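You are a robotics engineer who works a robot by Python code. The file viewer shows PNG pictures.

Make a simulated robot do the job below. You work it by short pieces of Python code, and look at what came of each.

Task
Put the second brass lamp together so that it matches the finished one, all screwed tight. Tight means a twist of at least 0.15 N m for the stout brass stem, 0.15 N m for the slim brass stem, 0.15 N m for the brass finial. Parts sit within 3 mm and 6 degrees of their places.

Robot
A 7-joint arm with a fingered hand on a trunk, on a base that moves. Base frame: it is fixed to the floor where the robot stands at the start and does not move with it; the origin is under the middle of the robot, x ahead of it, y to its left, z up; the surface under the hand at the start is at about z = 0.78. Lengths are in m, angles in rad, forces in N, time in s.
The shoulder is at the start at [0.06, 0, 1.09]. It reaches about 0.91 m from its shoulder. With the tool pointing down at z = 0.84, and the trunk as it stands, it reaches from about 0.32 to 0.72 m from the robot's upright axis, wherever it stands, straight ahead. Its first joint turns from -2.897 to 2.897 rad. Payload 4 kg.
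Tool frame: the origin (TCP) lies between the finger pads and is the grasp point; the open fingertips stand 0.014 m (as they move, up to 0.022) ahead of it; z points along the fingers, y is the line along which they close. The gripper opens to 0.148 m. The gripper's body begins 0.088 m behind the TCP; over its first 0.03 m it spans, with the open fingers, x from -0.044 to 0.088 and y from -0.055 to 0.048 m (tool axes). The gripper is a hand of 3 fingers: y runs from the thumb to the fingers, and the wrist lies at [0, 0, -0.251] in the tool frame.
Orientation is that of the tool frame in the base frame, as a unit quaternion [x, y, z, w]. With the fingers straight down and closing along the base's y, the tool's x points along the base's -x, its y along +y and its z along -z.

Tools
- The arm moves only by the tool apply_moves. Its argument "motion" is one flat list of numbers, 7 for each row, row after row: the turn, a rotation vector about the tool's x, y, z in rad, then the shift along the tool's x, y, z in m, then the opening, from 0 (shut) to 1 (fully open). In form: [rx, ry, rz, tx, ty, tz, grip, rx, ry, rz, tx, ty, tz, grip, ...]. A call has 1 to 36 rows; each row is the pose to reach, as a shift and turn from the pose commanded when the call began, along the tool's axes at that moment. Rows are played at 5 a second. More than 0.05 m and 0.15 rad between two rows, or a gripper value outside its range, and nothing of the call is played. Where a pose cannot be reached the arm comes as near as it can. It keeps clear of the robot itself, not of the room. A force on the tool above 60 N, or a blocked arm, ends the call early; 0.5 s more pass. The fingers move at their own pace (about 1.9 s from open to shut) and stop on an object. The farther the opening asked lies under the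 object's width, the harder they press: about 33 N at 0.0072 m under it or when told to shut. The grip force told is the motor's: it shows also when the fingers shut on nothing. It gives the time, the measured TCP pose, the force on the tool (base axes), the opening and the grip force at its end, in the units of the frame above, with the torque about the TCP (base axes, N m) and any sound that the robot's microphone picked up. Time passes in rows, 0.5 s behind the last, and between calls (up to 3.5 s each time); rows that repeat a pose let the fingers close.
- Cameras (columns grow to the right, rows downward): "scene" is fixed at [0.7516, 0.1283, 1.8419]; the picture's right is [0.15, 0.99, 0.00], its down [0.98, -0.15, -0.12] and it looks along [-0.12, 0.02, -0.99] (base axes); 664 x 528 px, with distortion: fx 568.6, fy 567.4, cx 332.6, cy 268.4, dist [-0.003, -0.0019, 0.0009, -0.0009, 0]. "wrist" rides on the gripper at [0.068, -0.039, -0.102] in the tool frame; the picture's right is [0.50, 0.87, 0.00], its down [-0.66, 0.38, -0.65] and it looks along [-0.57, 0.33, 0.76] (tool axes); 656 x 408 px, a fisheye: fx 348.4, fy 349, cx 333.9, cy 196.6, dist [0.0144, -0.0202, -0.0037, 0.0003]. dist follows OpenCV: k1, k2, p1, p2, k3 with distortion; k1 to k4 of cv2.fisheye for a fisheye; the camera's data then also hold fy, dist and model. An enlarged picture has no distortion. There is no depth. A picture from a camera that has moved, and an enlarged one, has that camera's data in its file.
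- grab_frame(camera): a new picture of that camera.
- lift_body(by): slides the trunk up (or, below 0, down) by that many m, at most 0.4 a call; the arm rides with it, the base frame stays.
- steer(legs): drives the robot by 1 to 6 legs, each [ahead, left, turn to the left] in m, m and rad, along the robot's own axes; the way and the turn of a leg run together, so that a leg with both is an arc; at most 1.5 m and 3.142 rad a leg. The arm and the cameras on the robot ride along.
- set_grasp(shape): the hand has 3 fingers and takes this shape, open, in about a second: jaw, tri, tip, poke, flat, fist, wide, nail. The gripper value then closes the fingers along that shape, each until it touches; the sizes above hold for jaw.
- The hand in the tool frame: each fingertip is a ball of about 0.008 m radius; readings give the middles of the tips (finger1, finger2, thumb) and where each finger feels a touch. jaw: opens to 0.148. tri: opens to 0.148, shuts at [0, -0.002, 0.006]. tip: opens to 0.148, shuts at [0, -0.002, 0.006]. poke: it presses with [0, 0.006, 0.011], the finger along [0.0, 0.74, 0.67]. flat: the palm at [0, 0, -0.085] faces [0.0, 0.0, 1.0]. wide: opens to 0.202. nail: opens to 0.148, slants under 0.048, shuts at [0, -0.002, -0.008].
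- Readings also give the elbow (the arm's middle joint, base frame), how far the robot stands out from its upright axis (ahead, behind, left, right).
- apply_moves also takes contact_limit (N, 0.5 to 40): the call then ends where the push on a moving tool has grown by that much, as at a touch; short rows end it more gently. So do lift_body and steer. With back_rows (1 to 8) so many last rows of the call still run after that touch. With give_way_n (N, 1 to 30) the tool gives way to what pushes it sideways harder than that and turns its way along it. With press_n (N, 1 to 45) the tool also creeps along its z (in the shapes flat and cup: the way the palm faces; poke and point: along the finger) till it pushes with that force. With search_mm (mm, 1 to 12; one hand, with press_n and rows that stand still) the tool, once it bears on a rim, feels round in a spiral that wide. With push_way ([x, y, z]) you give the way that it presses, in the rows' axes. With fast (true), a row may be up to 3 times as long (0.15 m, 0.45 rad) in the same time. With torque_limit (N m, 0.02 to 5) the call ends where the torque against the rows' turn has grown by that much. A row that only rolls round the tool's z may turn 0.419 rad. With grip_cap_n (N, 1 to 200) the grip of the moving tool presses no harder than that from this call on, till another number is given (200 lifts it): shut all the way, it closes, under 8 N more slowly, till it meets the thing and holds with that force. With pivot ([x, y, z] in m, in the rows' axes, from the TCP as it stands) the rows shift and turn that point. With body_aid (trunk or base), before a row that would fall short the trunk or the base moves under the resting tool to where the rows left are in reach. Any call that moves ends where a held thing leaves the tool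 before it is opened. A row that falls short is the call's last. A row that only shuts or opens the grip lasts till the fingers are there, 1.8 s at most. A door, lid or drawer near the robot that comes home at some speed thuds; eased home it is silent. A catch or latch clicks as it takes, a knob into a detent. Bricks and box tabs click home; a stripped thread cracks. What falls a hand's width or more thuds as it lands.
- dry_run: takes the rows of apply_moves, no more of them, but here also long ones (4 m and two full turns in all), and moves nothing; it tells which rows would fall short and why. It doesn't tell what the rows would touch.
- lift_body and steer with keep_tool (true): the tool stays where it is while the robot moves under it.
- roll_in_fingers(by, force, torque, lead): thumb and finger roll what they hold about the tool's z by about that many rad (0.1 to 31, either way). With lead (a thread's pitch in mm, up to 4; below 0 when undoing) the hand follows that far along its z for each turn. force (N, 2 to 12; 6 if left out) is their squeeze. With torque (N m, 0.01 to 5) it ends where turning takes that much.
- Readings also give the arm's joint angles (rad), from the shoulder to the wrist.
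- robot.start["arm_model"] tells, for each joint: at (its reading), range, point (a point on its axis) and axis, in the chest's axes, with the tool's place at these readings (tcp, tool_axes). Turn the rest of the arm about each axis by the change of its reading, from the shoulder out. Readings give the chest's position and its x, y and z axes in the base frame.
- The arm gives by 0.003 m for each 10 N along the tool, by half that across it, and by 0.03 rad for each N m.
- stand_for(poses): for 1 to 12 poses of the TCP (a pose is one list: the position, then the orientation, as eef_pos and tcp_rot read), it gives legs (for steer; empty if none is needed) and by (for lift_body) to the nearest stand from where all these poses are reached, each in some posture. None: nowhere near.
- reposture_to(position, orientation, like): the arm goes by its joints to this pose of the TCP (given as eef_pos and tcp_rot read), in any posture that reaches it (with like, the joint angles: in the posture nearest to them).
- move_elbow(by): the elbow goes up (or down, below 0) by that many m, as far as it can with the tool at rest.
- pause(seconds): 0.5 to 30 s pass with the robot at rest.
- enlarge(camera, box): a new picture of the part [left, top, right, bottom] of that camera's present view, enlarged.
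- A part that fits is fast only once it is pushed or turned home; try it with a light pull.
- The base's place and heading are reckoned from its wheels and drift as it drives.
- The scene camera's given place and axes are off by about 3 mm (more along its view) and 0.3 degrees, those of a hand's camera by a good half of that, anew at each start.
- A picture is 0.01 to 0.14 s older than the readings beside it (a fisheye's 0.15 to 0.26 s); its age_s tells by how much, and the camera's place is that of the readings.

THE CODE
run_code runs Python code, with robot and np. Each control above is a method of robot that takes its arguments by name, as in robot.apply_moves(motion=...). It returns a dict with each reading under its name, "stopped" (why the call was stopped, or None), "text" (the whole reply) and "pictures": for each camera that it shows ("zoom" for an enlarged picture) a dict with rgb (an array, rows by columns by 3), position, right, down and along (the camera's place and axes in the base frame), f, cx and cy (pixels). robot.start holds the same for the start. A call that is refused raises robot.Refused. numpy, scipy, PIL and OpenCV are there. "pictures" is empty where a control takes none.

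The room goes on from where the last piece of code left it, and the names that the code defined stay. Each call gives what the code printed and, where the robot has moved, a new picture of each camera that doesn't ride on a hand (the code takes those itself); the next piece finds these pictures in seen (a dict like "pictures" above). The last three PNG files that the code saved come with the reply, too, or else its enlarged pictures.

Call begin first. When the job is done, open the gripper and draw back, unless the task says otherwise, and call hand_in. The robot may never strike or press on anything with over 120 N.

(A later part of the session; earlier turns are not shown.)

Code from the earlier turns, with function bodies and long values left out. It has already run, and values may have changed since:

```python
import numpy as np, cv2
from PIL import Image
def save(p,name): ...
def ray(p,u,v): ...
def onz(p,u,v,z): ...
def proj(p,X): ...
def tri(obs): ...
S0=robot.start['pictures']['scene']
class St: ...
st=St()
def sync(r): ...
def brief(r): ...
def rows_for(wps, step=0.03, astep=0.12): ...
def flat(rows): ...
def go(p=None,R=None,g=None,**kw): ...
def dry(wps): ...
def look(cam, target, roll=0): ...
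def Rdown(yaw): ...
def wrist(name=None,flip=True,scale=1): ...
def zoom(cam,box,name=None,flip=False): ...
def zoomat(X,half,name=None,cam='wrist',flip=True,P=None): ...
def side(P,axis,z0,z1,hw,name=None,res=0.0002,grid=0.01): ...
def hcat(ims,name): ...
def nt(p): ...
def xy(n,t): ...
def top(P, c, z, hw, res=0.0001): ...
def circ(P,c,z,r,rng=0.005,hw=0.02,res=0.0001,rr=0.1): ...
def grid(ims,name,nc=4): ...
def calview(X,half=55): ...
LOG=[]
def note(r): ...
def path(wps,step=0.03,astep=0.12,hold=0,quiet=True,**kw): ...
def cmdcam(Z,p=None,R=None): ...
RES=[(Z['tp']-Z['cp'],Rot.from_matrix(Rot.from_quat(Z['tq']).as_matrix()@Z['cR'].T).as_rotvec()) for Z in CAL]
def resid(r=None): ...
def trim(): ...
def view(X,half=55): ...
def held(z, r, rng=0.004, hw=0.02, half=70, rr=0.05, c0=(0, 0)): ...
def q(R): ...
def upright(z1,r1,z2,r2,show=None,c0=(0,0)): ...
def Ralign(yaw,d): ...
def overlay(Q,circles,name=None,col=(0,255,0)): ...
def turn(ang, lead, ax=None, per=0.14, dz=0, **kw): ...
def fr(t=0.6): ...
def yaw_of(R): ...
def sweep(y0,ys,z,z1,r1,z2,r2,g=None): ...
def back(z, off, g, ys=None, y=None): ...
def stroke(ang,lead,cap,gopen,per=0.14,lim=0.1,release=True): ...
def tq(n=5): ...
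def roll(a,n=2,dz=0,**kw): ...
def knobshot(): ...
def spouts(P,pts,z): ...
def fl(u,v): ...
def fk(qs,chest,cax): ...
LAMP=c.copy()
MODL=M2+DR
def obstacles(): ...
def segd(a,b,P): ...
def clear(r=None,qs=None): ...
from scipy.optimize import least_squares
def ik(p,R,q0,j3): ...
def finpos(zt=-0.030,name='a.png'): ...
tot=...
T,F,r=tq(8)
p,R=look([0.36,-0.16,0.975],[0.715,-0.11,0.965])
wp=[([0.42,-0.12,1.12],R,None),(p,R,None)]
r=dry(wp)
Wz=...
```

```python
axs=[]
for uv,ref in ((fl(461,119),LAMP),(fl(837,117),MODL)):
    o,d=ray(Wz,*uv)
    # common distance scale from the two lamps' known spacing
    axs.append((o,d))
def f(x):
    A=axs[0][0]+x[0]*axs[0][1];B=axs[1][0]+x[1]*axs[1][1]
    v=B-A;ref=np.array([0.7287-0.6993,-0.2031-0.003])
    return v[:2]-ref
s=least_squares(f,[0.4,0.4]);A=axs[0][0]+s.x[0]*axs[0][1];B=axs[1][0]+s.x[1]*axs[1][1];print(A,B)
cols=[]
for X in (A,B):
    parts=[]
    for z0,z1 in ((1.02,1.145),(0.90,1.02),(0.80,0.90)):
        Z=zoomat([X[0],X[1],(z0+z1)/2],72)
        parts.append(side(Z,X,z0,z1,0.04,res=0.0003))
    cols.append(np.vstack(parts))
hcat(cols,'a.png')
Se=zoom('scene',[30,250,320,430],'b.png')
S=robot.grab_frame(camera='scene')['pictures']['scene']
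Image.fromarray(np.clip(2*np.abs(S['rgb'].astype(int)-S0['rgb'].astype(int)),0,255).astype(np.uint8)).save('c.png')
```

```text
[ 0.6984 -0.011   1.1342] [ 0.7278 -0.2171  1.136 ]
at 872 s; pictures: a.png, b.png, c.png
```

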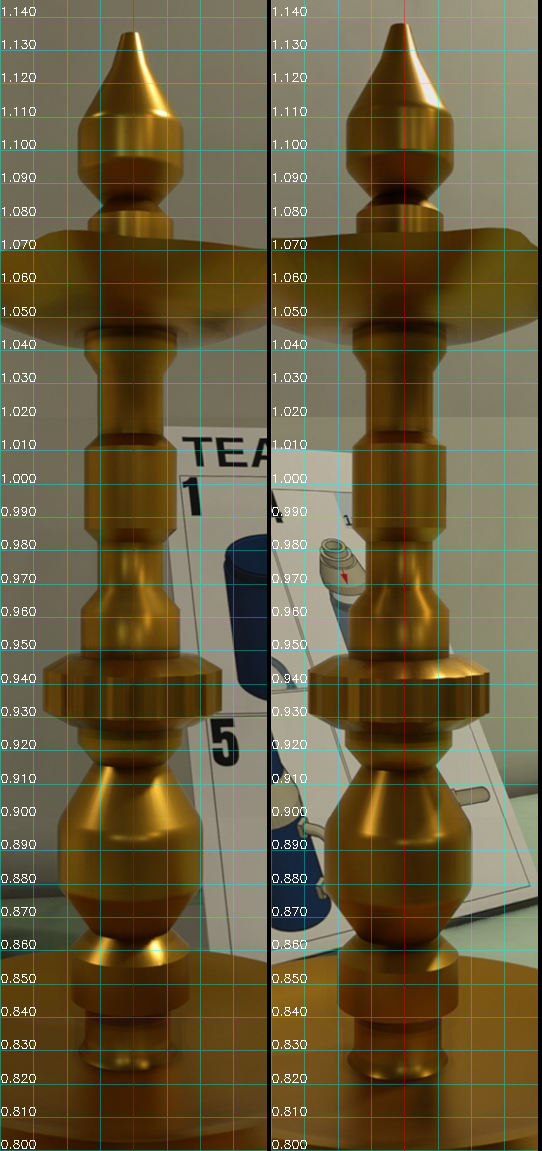

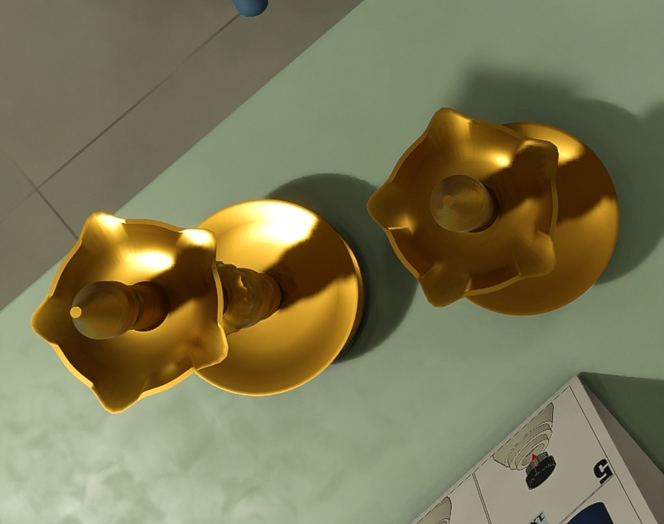

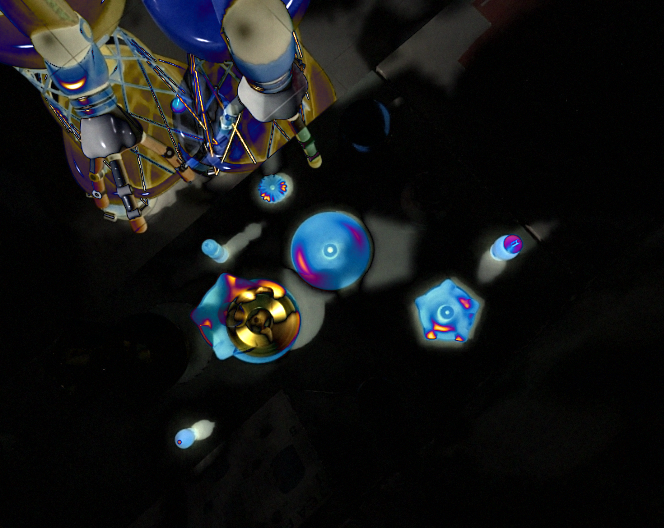

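Request:
hand_in()

```text
Handed in.
```

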